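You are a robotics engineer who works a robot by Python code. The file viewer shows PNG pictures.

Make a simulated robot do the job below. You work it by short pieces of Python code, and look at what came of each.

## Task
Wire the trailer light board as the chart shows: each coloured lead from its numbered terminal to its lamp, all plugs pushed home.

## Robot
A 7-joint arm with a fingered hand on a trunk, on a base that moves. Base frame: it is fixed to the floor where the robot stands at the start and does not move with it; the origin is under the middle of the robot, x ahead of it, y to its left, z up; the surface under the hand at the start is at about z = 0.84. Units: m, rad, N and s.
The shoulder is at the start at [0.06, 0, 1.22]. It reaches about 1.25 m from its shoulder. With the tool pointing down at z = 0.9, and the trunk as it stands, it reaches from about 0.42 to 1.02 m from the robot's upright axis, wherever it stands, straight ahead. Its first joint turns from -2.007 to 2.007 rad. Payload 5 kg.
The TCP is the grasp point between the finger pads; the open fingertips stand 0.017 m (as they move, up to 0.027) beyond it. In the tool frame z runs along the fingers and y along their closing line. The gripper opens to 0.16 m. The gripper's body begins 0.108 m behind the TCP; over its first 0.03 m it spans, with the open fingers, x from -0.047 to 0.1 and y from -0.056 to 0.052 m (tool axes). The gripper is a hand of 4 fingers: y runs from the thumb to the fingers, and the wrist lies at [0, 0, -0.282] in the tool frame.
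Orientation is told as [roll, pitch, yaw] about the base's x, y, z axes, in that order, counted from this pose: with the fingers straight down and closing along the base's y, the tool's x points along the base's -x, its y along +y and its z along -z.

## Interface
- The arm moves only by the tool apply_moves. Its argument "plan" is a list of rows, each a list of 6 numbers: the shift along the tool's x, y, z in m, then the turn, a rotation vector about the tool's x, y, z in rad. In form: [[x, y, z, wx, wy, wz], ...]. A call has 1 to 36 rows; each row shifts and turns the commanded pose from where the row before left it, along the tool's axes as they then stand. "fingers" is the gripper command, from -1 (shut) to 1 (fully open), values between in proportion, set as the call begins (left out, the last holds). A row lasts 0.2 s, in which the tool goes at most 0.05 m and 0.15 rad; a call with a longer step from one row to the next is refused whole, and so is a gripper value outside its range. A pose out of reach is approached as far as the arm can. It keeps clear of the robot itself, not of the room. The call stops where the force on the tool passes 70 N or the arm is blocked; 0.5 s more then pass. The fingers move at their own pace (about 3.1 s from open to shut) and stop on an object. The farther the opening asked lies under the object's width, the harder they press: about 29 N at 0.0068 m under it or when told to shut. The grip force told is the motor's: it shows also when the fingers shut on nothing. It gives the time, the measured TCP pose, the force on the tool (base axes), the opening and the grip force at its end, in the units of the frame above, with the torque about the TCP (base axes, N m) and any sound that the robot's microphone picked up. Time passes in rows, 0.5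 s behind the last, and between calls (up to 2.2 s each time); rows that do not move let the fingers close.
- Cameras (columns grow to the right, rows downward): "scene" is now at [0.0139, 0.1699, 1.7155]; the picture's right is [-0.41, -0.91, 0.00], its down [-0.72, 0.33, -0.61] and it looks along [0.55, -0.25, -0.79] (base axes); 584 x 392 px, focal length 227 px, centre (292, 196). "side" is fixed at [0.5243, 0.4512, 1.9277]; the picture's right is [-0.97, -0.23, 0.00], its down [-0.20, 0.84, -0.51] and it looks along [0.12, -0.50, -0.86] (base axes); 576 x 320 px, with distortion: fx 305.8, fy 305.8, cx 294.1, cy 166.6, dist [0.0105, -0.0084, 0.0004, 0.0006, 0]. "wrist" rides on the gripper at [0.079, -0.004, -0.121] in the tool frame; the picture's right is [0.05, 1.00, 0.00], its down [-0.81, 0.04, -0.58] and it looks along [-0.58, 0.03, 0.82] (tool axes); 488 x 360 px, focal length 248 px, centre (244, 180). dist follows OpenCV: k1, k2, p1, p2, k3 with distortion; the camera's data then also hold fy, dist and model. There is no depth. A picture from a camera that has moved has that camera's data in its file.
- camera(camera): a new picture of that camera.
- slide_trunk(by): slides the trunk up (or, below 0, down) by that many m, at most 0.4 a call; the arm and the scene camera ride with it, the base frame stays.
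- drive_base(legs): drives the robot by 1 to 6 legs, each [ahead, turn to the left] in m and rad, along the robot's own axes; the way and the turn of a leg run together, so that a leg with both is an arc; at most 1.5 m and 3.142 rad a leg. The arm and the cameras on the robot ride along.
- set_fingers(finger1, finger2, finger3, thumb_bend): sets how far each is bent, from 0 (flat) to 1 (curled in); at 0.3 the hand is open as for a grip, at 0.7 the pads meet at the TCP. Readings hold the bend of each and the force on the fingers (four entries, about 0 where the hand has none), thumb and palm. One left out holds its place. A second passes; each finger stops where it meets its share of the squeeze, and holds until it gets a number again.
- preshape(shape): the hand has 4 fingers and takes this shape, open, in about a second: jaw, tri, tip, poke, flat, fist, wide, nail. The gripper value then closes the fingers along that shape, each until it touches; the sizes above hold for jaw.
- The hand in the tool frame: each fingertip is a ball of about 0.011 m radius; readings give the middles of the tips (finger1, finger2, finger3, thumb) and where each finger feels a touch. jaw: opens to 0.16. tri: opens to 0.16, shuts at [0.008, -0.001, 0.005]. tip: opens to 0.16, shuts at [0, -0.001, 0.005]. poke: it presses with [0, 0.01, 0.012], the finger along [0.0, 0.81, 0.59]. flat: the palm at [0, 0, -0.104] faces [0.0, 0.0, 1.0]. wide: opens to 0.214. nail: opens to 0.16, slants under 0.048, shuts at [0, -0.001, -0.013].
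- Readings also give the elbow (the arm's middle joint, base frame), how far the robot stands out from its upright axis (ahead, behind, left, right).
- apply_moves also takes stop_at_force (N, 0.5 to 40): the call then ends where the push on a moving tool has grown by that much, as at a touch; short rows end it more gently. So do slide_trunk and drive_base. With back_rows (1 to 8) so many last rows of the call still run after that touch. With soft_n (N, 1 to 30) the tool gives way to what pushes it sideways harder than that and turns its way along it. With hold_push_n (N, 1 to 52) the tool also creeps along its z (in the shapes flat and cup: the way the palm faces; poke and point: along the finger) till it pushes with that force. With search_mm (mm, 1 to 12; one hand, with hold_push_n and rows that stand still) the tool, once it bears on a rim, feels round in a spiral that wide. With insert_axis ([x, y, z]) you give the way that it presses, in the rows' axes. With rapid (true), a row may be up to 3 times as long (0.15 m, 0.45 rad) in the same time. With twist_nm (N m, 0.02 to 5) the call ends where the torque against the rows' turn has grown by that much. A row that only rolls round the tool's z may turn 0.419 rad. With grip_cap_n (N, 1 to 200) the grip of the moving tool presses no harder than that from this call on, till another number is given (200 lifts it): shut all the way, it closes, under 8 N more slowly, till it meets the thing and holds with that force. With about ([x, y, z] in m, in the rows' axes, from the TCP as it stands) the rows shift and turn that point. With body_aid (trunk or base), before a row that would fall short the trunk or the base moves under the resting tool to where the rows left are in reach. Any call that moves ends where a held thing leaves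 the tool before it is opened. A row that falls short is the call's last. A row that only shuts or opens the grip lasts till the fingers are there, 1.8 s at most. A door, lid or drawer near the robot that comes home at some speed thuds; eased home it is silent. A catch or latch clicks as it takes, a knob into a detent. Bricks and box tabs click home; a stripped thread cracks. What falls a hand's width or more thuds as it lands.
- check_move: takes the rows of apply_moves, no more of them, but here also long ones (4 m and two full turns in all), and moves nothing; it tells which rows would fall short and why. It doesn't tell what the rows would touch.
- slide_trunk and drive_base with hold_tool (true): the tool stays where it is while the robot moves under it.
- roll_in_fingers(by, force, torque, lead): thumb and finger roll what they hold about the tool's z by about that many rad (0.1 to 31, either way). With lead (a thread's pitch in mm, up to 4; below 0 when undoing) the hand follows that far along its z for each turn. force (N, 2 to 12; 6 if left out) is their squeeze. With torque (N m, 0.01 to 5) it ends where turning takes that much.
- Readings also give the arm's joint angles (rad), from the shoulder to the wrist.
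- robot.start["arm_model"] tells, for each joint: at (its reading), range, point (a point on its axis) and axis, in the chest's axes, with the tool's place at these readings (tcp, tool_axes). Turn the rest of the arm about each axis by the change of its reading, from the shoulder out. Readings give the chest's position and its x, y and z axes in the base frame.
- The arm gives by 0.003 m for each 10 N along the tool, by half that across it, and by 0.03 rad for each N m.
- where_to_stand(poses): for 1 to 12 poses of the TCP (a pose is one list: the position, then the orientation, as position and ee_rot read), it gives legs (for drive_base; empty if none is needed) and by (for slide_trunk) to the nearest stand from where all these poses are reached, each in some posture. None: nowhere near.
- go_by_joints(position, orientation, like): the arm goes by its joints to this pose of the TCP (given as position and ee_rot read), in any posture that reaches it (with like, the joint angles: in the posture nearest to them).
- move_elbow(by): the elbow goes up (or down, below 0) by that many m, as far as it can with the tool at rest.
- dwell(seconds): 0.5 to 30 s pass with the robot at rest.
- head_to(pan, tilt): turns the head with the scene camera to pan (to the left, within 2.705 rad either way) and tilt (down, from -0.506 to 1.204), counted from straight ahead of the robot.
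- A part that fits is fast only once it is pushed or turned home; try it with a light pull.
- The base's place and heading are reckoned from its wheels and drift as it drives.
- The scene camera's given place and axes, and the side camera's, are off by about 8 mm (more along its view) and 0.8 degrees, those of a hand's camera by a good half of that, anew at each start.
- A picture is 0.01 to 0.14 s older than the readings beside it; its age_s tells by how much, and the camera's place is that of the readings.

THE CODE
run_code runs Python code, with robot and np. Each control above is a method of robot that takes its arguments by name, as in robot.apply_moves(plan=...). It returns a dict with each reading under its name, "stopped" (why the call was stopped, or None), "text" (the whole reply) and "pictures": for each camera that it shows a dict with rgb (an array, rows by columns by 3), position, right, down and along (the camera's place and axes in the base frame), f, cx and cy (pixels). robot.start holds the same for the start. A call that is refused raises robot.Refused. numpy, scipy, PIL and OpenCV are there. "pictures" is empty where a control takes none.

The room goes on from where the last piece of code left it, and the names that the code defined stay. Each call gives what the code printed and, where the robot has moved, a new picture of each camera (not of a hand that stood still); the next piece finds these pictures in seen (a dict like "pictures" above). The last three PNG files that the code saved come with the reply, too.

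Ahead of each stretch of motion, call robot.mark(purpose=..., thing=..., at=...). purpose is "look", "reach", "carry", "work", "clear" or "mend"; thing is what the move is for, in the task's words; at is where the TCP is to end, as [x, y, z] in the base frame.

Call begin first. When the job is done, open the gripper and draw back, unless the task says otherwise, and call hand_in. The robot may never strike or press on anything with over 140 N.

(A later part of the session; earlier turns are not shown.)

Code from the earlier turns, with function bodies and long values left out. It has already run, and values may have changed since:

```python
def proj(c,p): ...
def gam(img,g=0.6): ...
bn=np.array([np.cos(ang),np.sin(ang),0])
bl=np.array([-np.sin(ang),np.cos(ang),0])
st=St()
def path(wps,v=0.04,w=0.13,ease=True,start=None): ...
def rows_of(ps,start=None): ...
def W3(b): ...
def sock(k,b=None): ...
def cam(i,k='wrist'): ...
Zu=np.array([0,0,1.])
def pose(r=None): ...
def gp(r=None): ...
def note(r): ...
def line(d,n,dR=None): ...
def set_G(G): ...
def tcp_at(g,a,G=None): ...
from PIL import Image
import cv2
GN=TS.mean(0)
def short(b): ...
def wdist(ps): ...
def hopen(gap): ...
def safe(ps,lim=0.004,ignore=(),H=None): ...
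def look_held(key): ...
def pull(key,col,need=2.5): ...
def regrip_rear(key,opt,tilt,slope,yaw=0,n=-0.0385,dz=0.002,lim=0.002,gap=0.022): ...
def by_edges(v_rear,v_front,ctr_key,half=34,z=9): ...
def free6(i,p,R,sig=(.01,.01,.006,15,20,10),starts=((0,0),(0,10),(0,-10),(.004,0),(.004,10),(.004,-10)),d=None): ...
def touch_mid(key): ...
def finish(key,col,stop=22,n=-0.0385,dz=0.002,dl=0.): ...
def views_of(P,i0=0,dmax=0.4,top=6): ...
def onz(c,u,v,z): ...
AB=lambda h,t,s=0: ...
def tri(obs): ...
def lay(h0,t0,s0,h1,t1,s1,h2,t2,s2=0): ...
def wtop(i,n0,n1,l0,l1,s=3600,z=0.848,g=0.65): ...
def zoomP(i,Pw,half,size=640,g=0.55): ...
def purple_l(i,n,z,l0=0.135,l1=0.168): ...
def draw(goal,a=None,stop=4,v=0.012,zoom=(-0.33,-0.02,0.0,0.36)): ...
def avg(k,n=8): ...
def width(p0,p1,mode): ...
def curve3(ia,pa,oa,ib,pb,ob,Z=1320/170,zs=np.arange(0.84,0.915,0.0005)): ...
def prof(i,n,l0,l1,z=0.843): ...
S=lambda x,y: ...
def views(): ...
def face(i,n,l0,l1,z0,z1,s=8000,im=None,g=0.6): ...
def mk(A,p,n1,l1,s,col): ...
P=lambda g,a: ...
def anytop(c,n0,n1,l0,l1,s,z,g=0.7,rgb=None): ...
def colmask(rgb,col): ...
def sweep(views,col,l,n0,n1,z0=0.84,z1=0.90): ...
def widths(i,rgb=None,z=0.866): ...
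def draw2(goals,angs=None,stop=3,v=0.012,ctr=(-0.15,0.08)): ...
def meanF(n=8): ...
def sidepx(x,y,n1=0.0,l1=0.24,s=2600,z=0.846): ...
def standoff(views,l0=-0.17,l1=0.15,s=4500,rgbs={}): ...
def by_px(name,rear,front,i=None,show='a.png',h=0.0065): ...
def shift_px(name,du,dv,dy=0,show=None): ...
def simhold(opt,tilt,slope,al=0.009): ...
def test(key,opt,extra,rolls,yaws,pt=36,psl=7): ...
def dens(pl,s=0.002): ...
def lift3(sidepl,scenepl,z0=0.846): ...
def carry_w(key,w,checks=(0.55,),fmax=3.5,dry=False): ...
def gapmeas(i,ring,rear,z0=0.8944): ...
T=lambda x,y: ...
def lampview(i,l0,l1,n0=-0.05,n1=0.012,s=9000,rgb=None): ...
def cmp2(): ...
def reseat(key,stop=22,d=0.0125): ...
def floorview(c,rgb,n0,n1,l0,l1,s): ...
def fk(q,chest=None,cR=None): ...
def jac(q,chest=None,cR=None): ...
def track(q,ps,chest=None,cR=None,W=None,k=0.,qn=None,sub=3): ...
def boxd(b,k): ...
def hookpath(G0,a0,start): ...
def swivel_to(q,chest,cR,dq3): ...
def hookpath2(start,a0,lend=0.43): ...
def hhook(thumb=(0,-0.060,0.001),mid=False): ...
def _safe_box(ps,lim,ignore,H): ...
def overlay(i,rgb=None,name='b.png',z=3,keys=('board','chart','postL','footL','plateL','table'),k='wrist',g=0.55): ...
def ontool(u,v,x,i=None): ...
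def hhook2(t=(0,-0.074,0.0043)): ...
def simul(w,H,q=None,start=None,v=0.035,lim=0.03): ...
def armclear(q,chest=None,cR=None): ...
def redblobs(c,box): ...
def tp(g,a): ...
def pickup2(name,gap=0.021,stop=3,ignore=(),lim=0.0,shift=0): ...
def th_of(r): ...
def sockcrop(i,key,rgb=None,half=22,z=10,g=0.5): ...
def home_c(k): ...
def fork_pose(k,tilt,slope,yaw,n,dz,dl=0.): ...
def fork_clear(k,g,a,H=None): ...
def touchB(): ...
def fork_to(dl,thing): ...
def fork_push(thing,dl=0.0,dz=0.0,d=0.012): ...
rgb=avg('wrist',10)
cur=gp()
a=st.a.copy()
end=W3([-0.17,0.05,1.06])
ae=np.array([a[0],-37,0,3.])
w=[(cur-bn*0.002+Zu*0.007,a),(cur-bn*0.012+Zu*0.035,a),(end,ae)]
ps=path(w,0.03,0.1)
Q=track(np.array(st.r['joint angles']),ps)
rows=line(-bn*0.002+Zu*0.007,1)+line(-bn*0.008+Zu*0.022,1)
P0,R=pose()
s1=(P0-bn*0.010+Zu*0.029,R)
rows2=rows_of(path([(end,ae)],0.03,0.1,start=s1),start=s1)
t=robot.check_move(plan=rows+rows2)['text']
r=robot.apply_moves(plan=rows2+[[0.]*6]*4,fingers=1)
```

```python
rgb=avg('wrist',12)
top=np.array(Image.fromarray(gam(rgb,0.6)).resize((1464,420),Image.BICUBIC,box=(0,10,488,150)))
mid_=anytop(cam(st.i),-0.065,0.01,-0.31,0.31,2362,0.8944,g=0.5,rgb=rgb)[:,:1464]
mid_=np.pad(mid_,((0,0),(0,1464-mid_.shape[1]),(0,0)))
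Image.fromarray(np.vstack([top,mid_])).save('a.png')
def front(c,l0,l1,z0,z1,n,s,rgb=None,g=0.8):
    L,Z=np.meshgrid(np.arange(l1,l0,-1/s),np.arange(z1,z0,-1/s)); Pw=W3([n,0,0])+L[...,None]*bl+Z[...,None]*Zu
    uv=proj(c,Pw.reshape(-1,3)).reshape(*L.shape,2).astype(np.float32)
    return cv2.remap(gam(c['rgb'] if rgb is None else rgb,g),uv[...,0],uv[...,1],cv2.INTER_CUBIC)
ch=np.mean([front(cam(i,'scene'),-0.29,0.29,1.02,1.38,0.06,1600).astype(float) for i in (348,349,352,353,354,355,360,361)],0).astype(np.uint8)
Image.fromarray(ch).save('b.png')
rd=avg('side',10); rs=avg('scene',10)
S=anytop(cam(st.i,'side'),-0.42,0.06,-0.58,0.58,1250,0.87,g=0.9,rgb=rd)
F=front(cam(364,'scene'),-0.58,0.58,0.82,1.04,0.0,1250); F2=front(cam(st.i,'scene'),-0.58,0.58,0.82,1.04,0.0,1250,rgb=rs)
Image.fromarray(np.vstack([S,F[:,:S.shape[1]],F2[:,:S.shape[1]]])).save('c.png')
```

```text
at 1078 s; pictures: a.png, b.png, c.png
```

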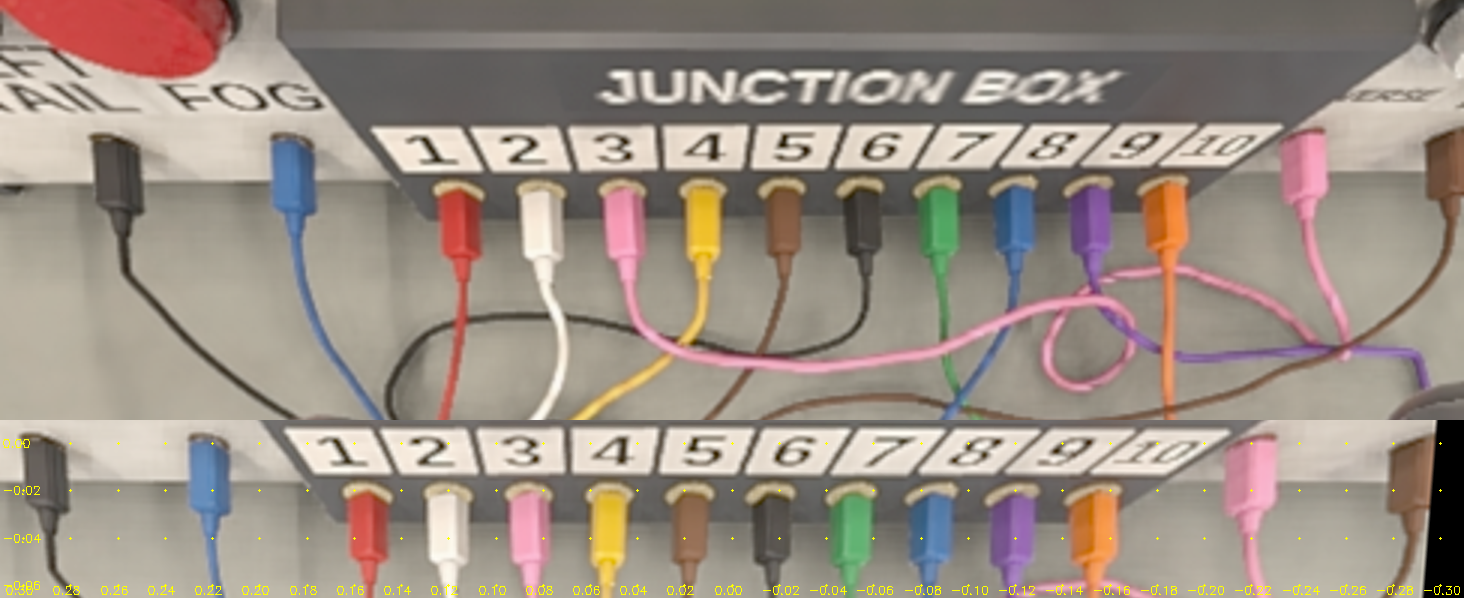

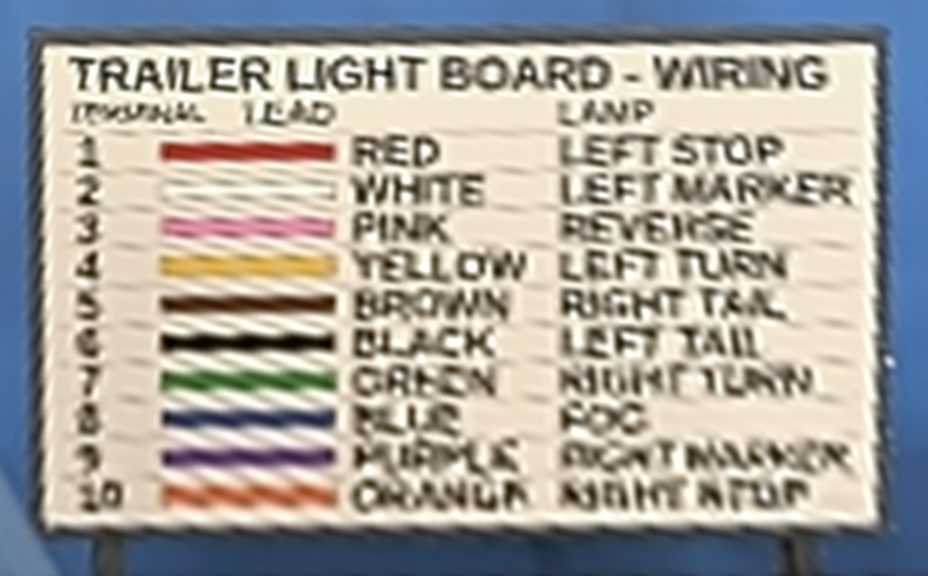

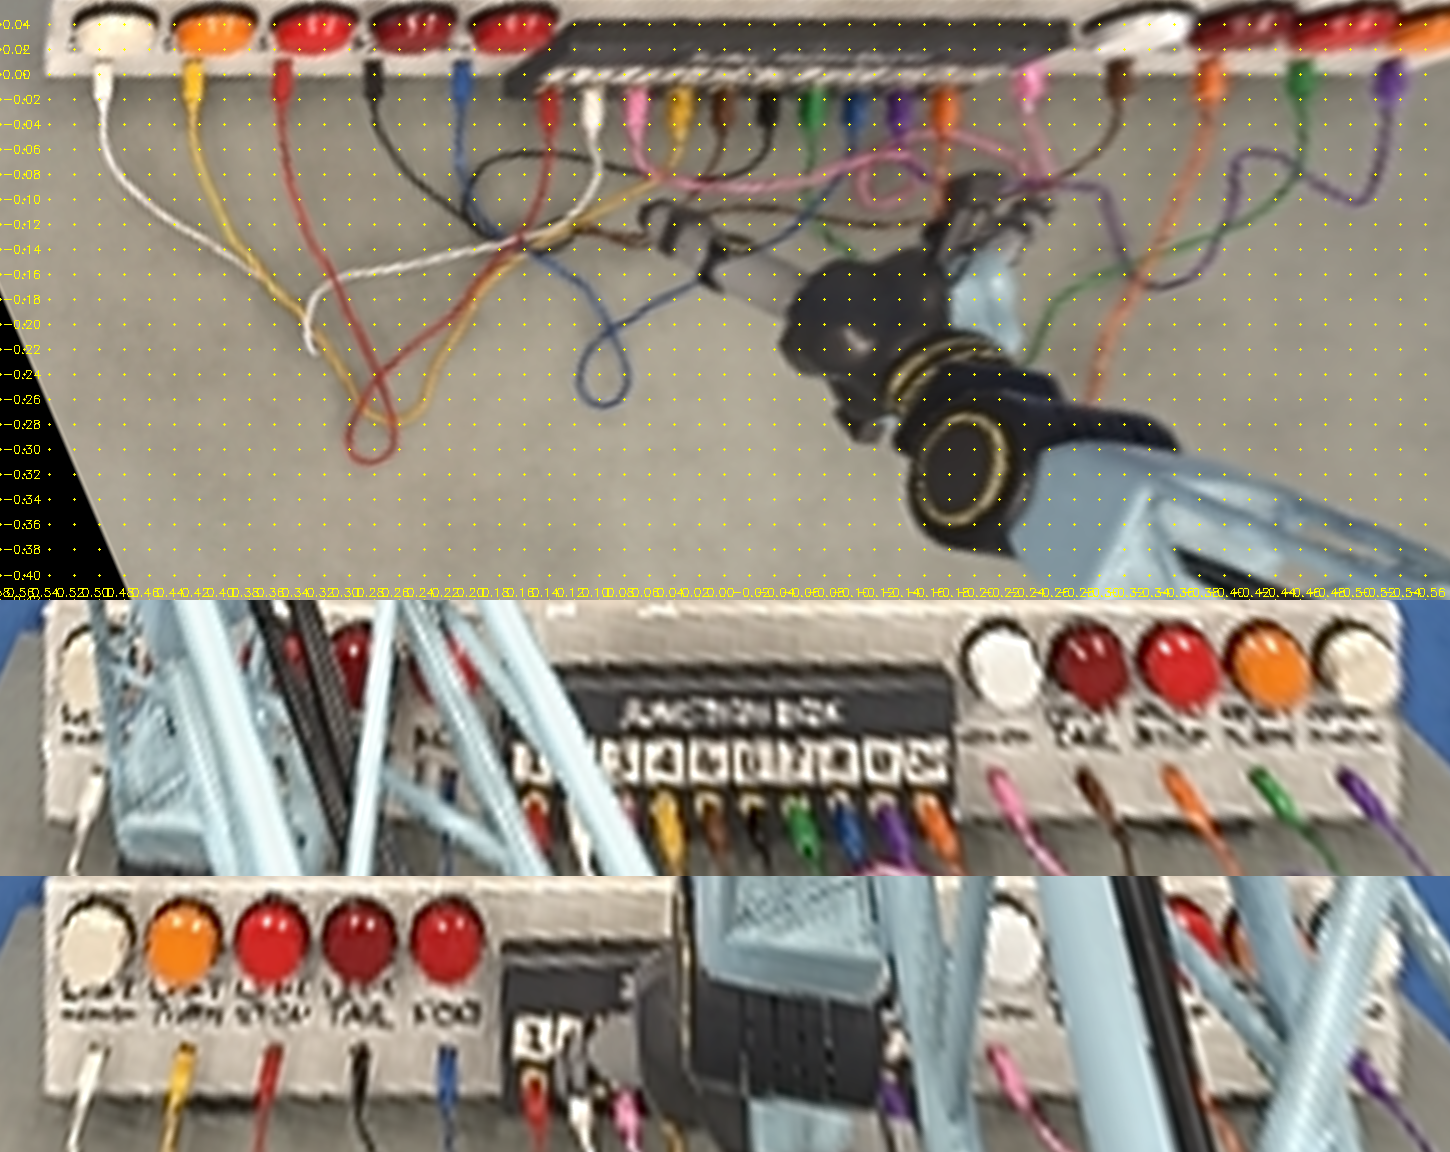

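```python
A=[anytop(cam(i),-0.06,-0.014,-0.18,0.17,4100,0.8944,g=0.45,rgb=r_) for i,r_ in ((368,None),(370,None),(374,None),(375,rgb))]
Image.fromarray(np.vstack(A)).save('a.png')
R_views=[v[1] for v in views_of(sock('RSTOP')-bn*0.015,i0=280,dmax=0.3,top=40)]; print(sorted(R_views))
i=max(R_views); Image.fromarray(np.vstack([lampview(j,-0.54,-0.19,n0=-0.045,n1=0.012,s=4100) for j in sorted(R_views)[-4:]])).save('b.png')
```

```text
[284, 285, 286, 287, 288, 289, 290, 291, 292, 296, 297, 298, 299, 300, 301, 302, 303, 304, 305, 312, 313, 314, 315, 316, 317, 318, 319, 320, 321]
at 1078 s; pictures: a.png, b.png
```

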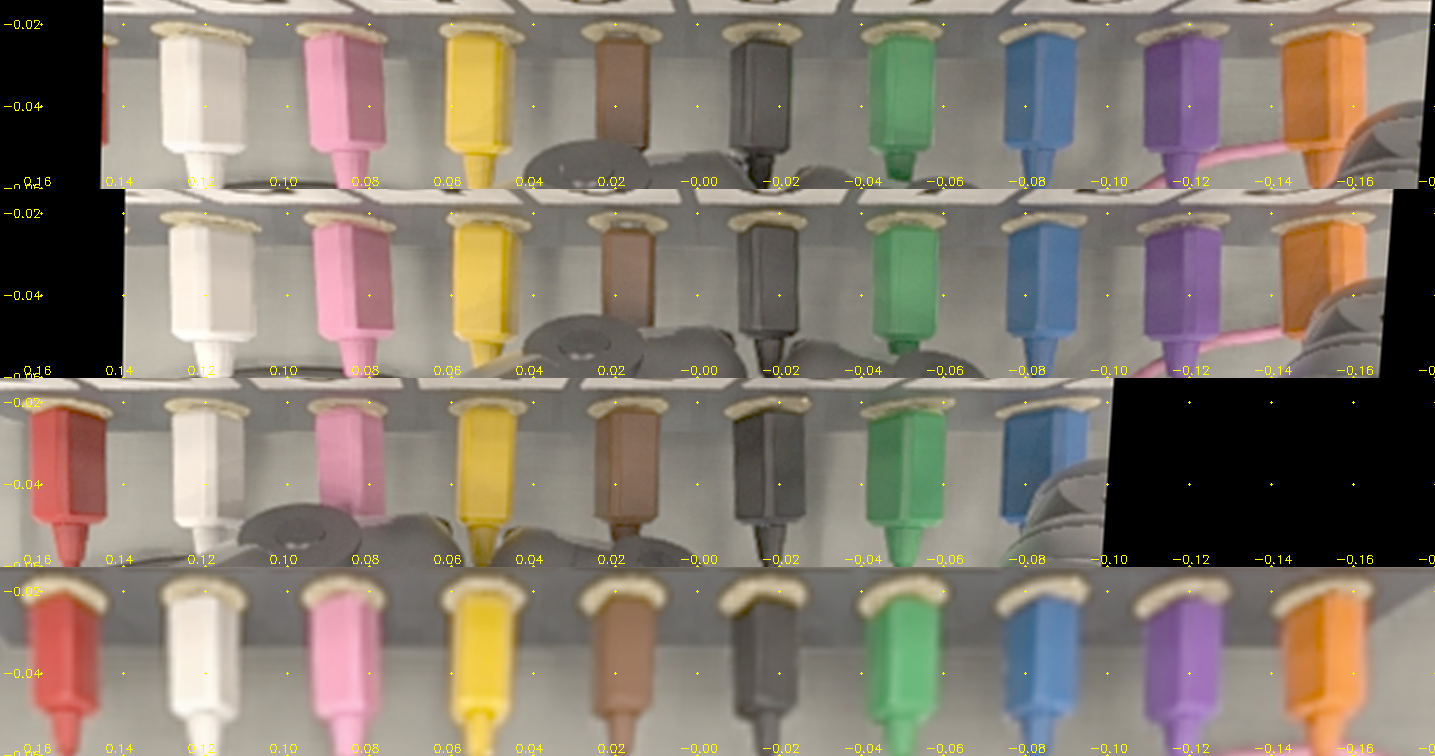

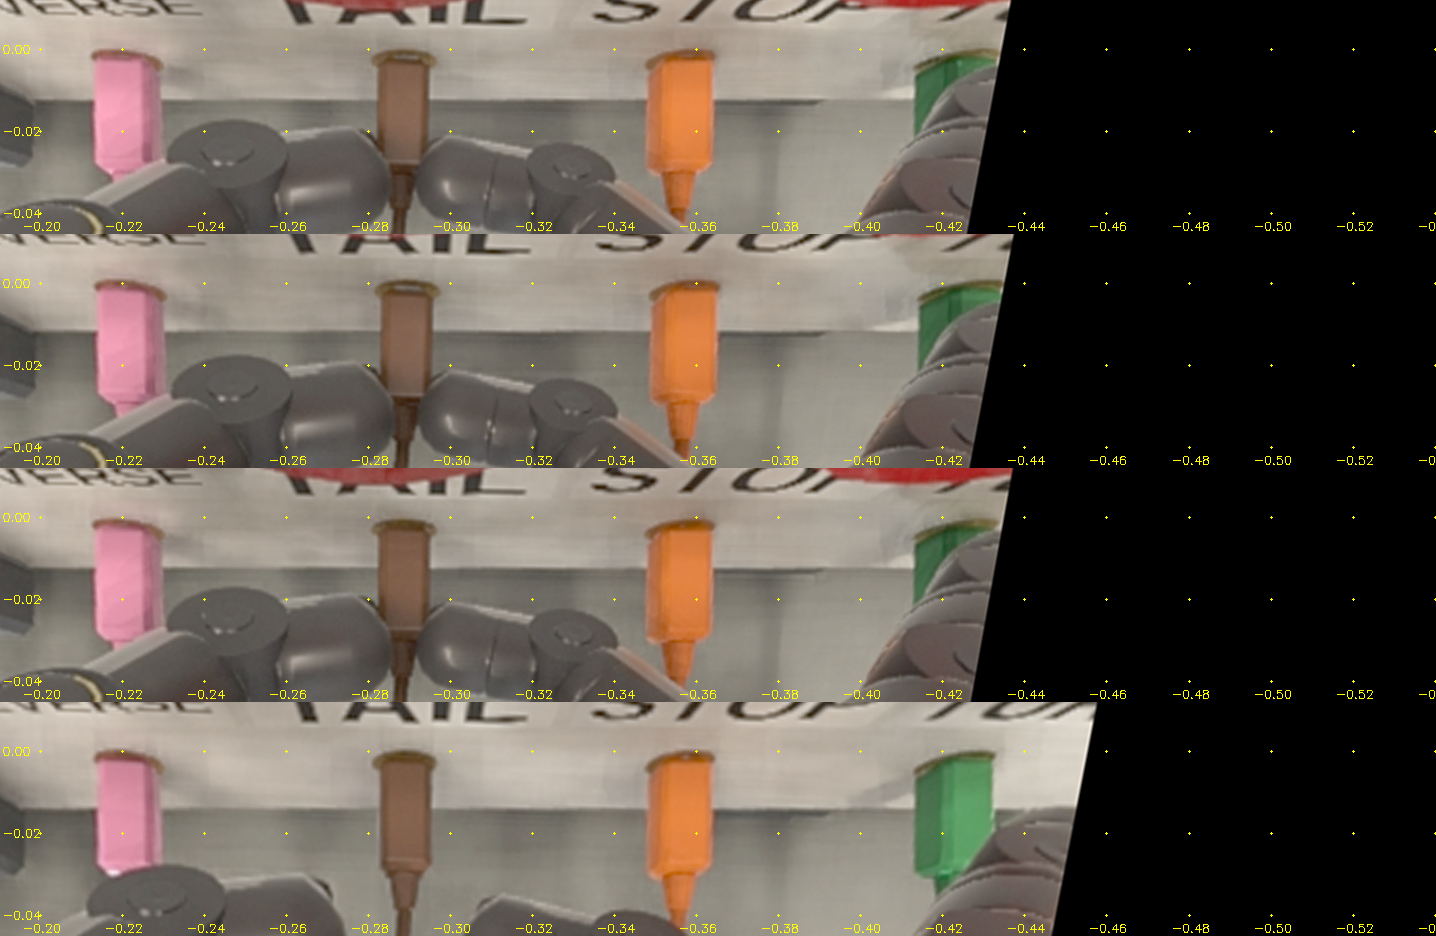

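Request:
hand_in()

```text
Handed in.
```

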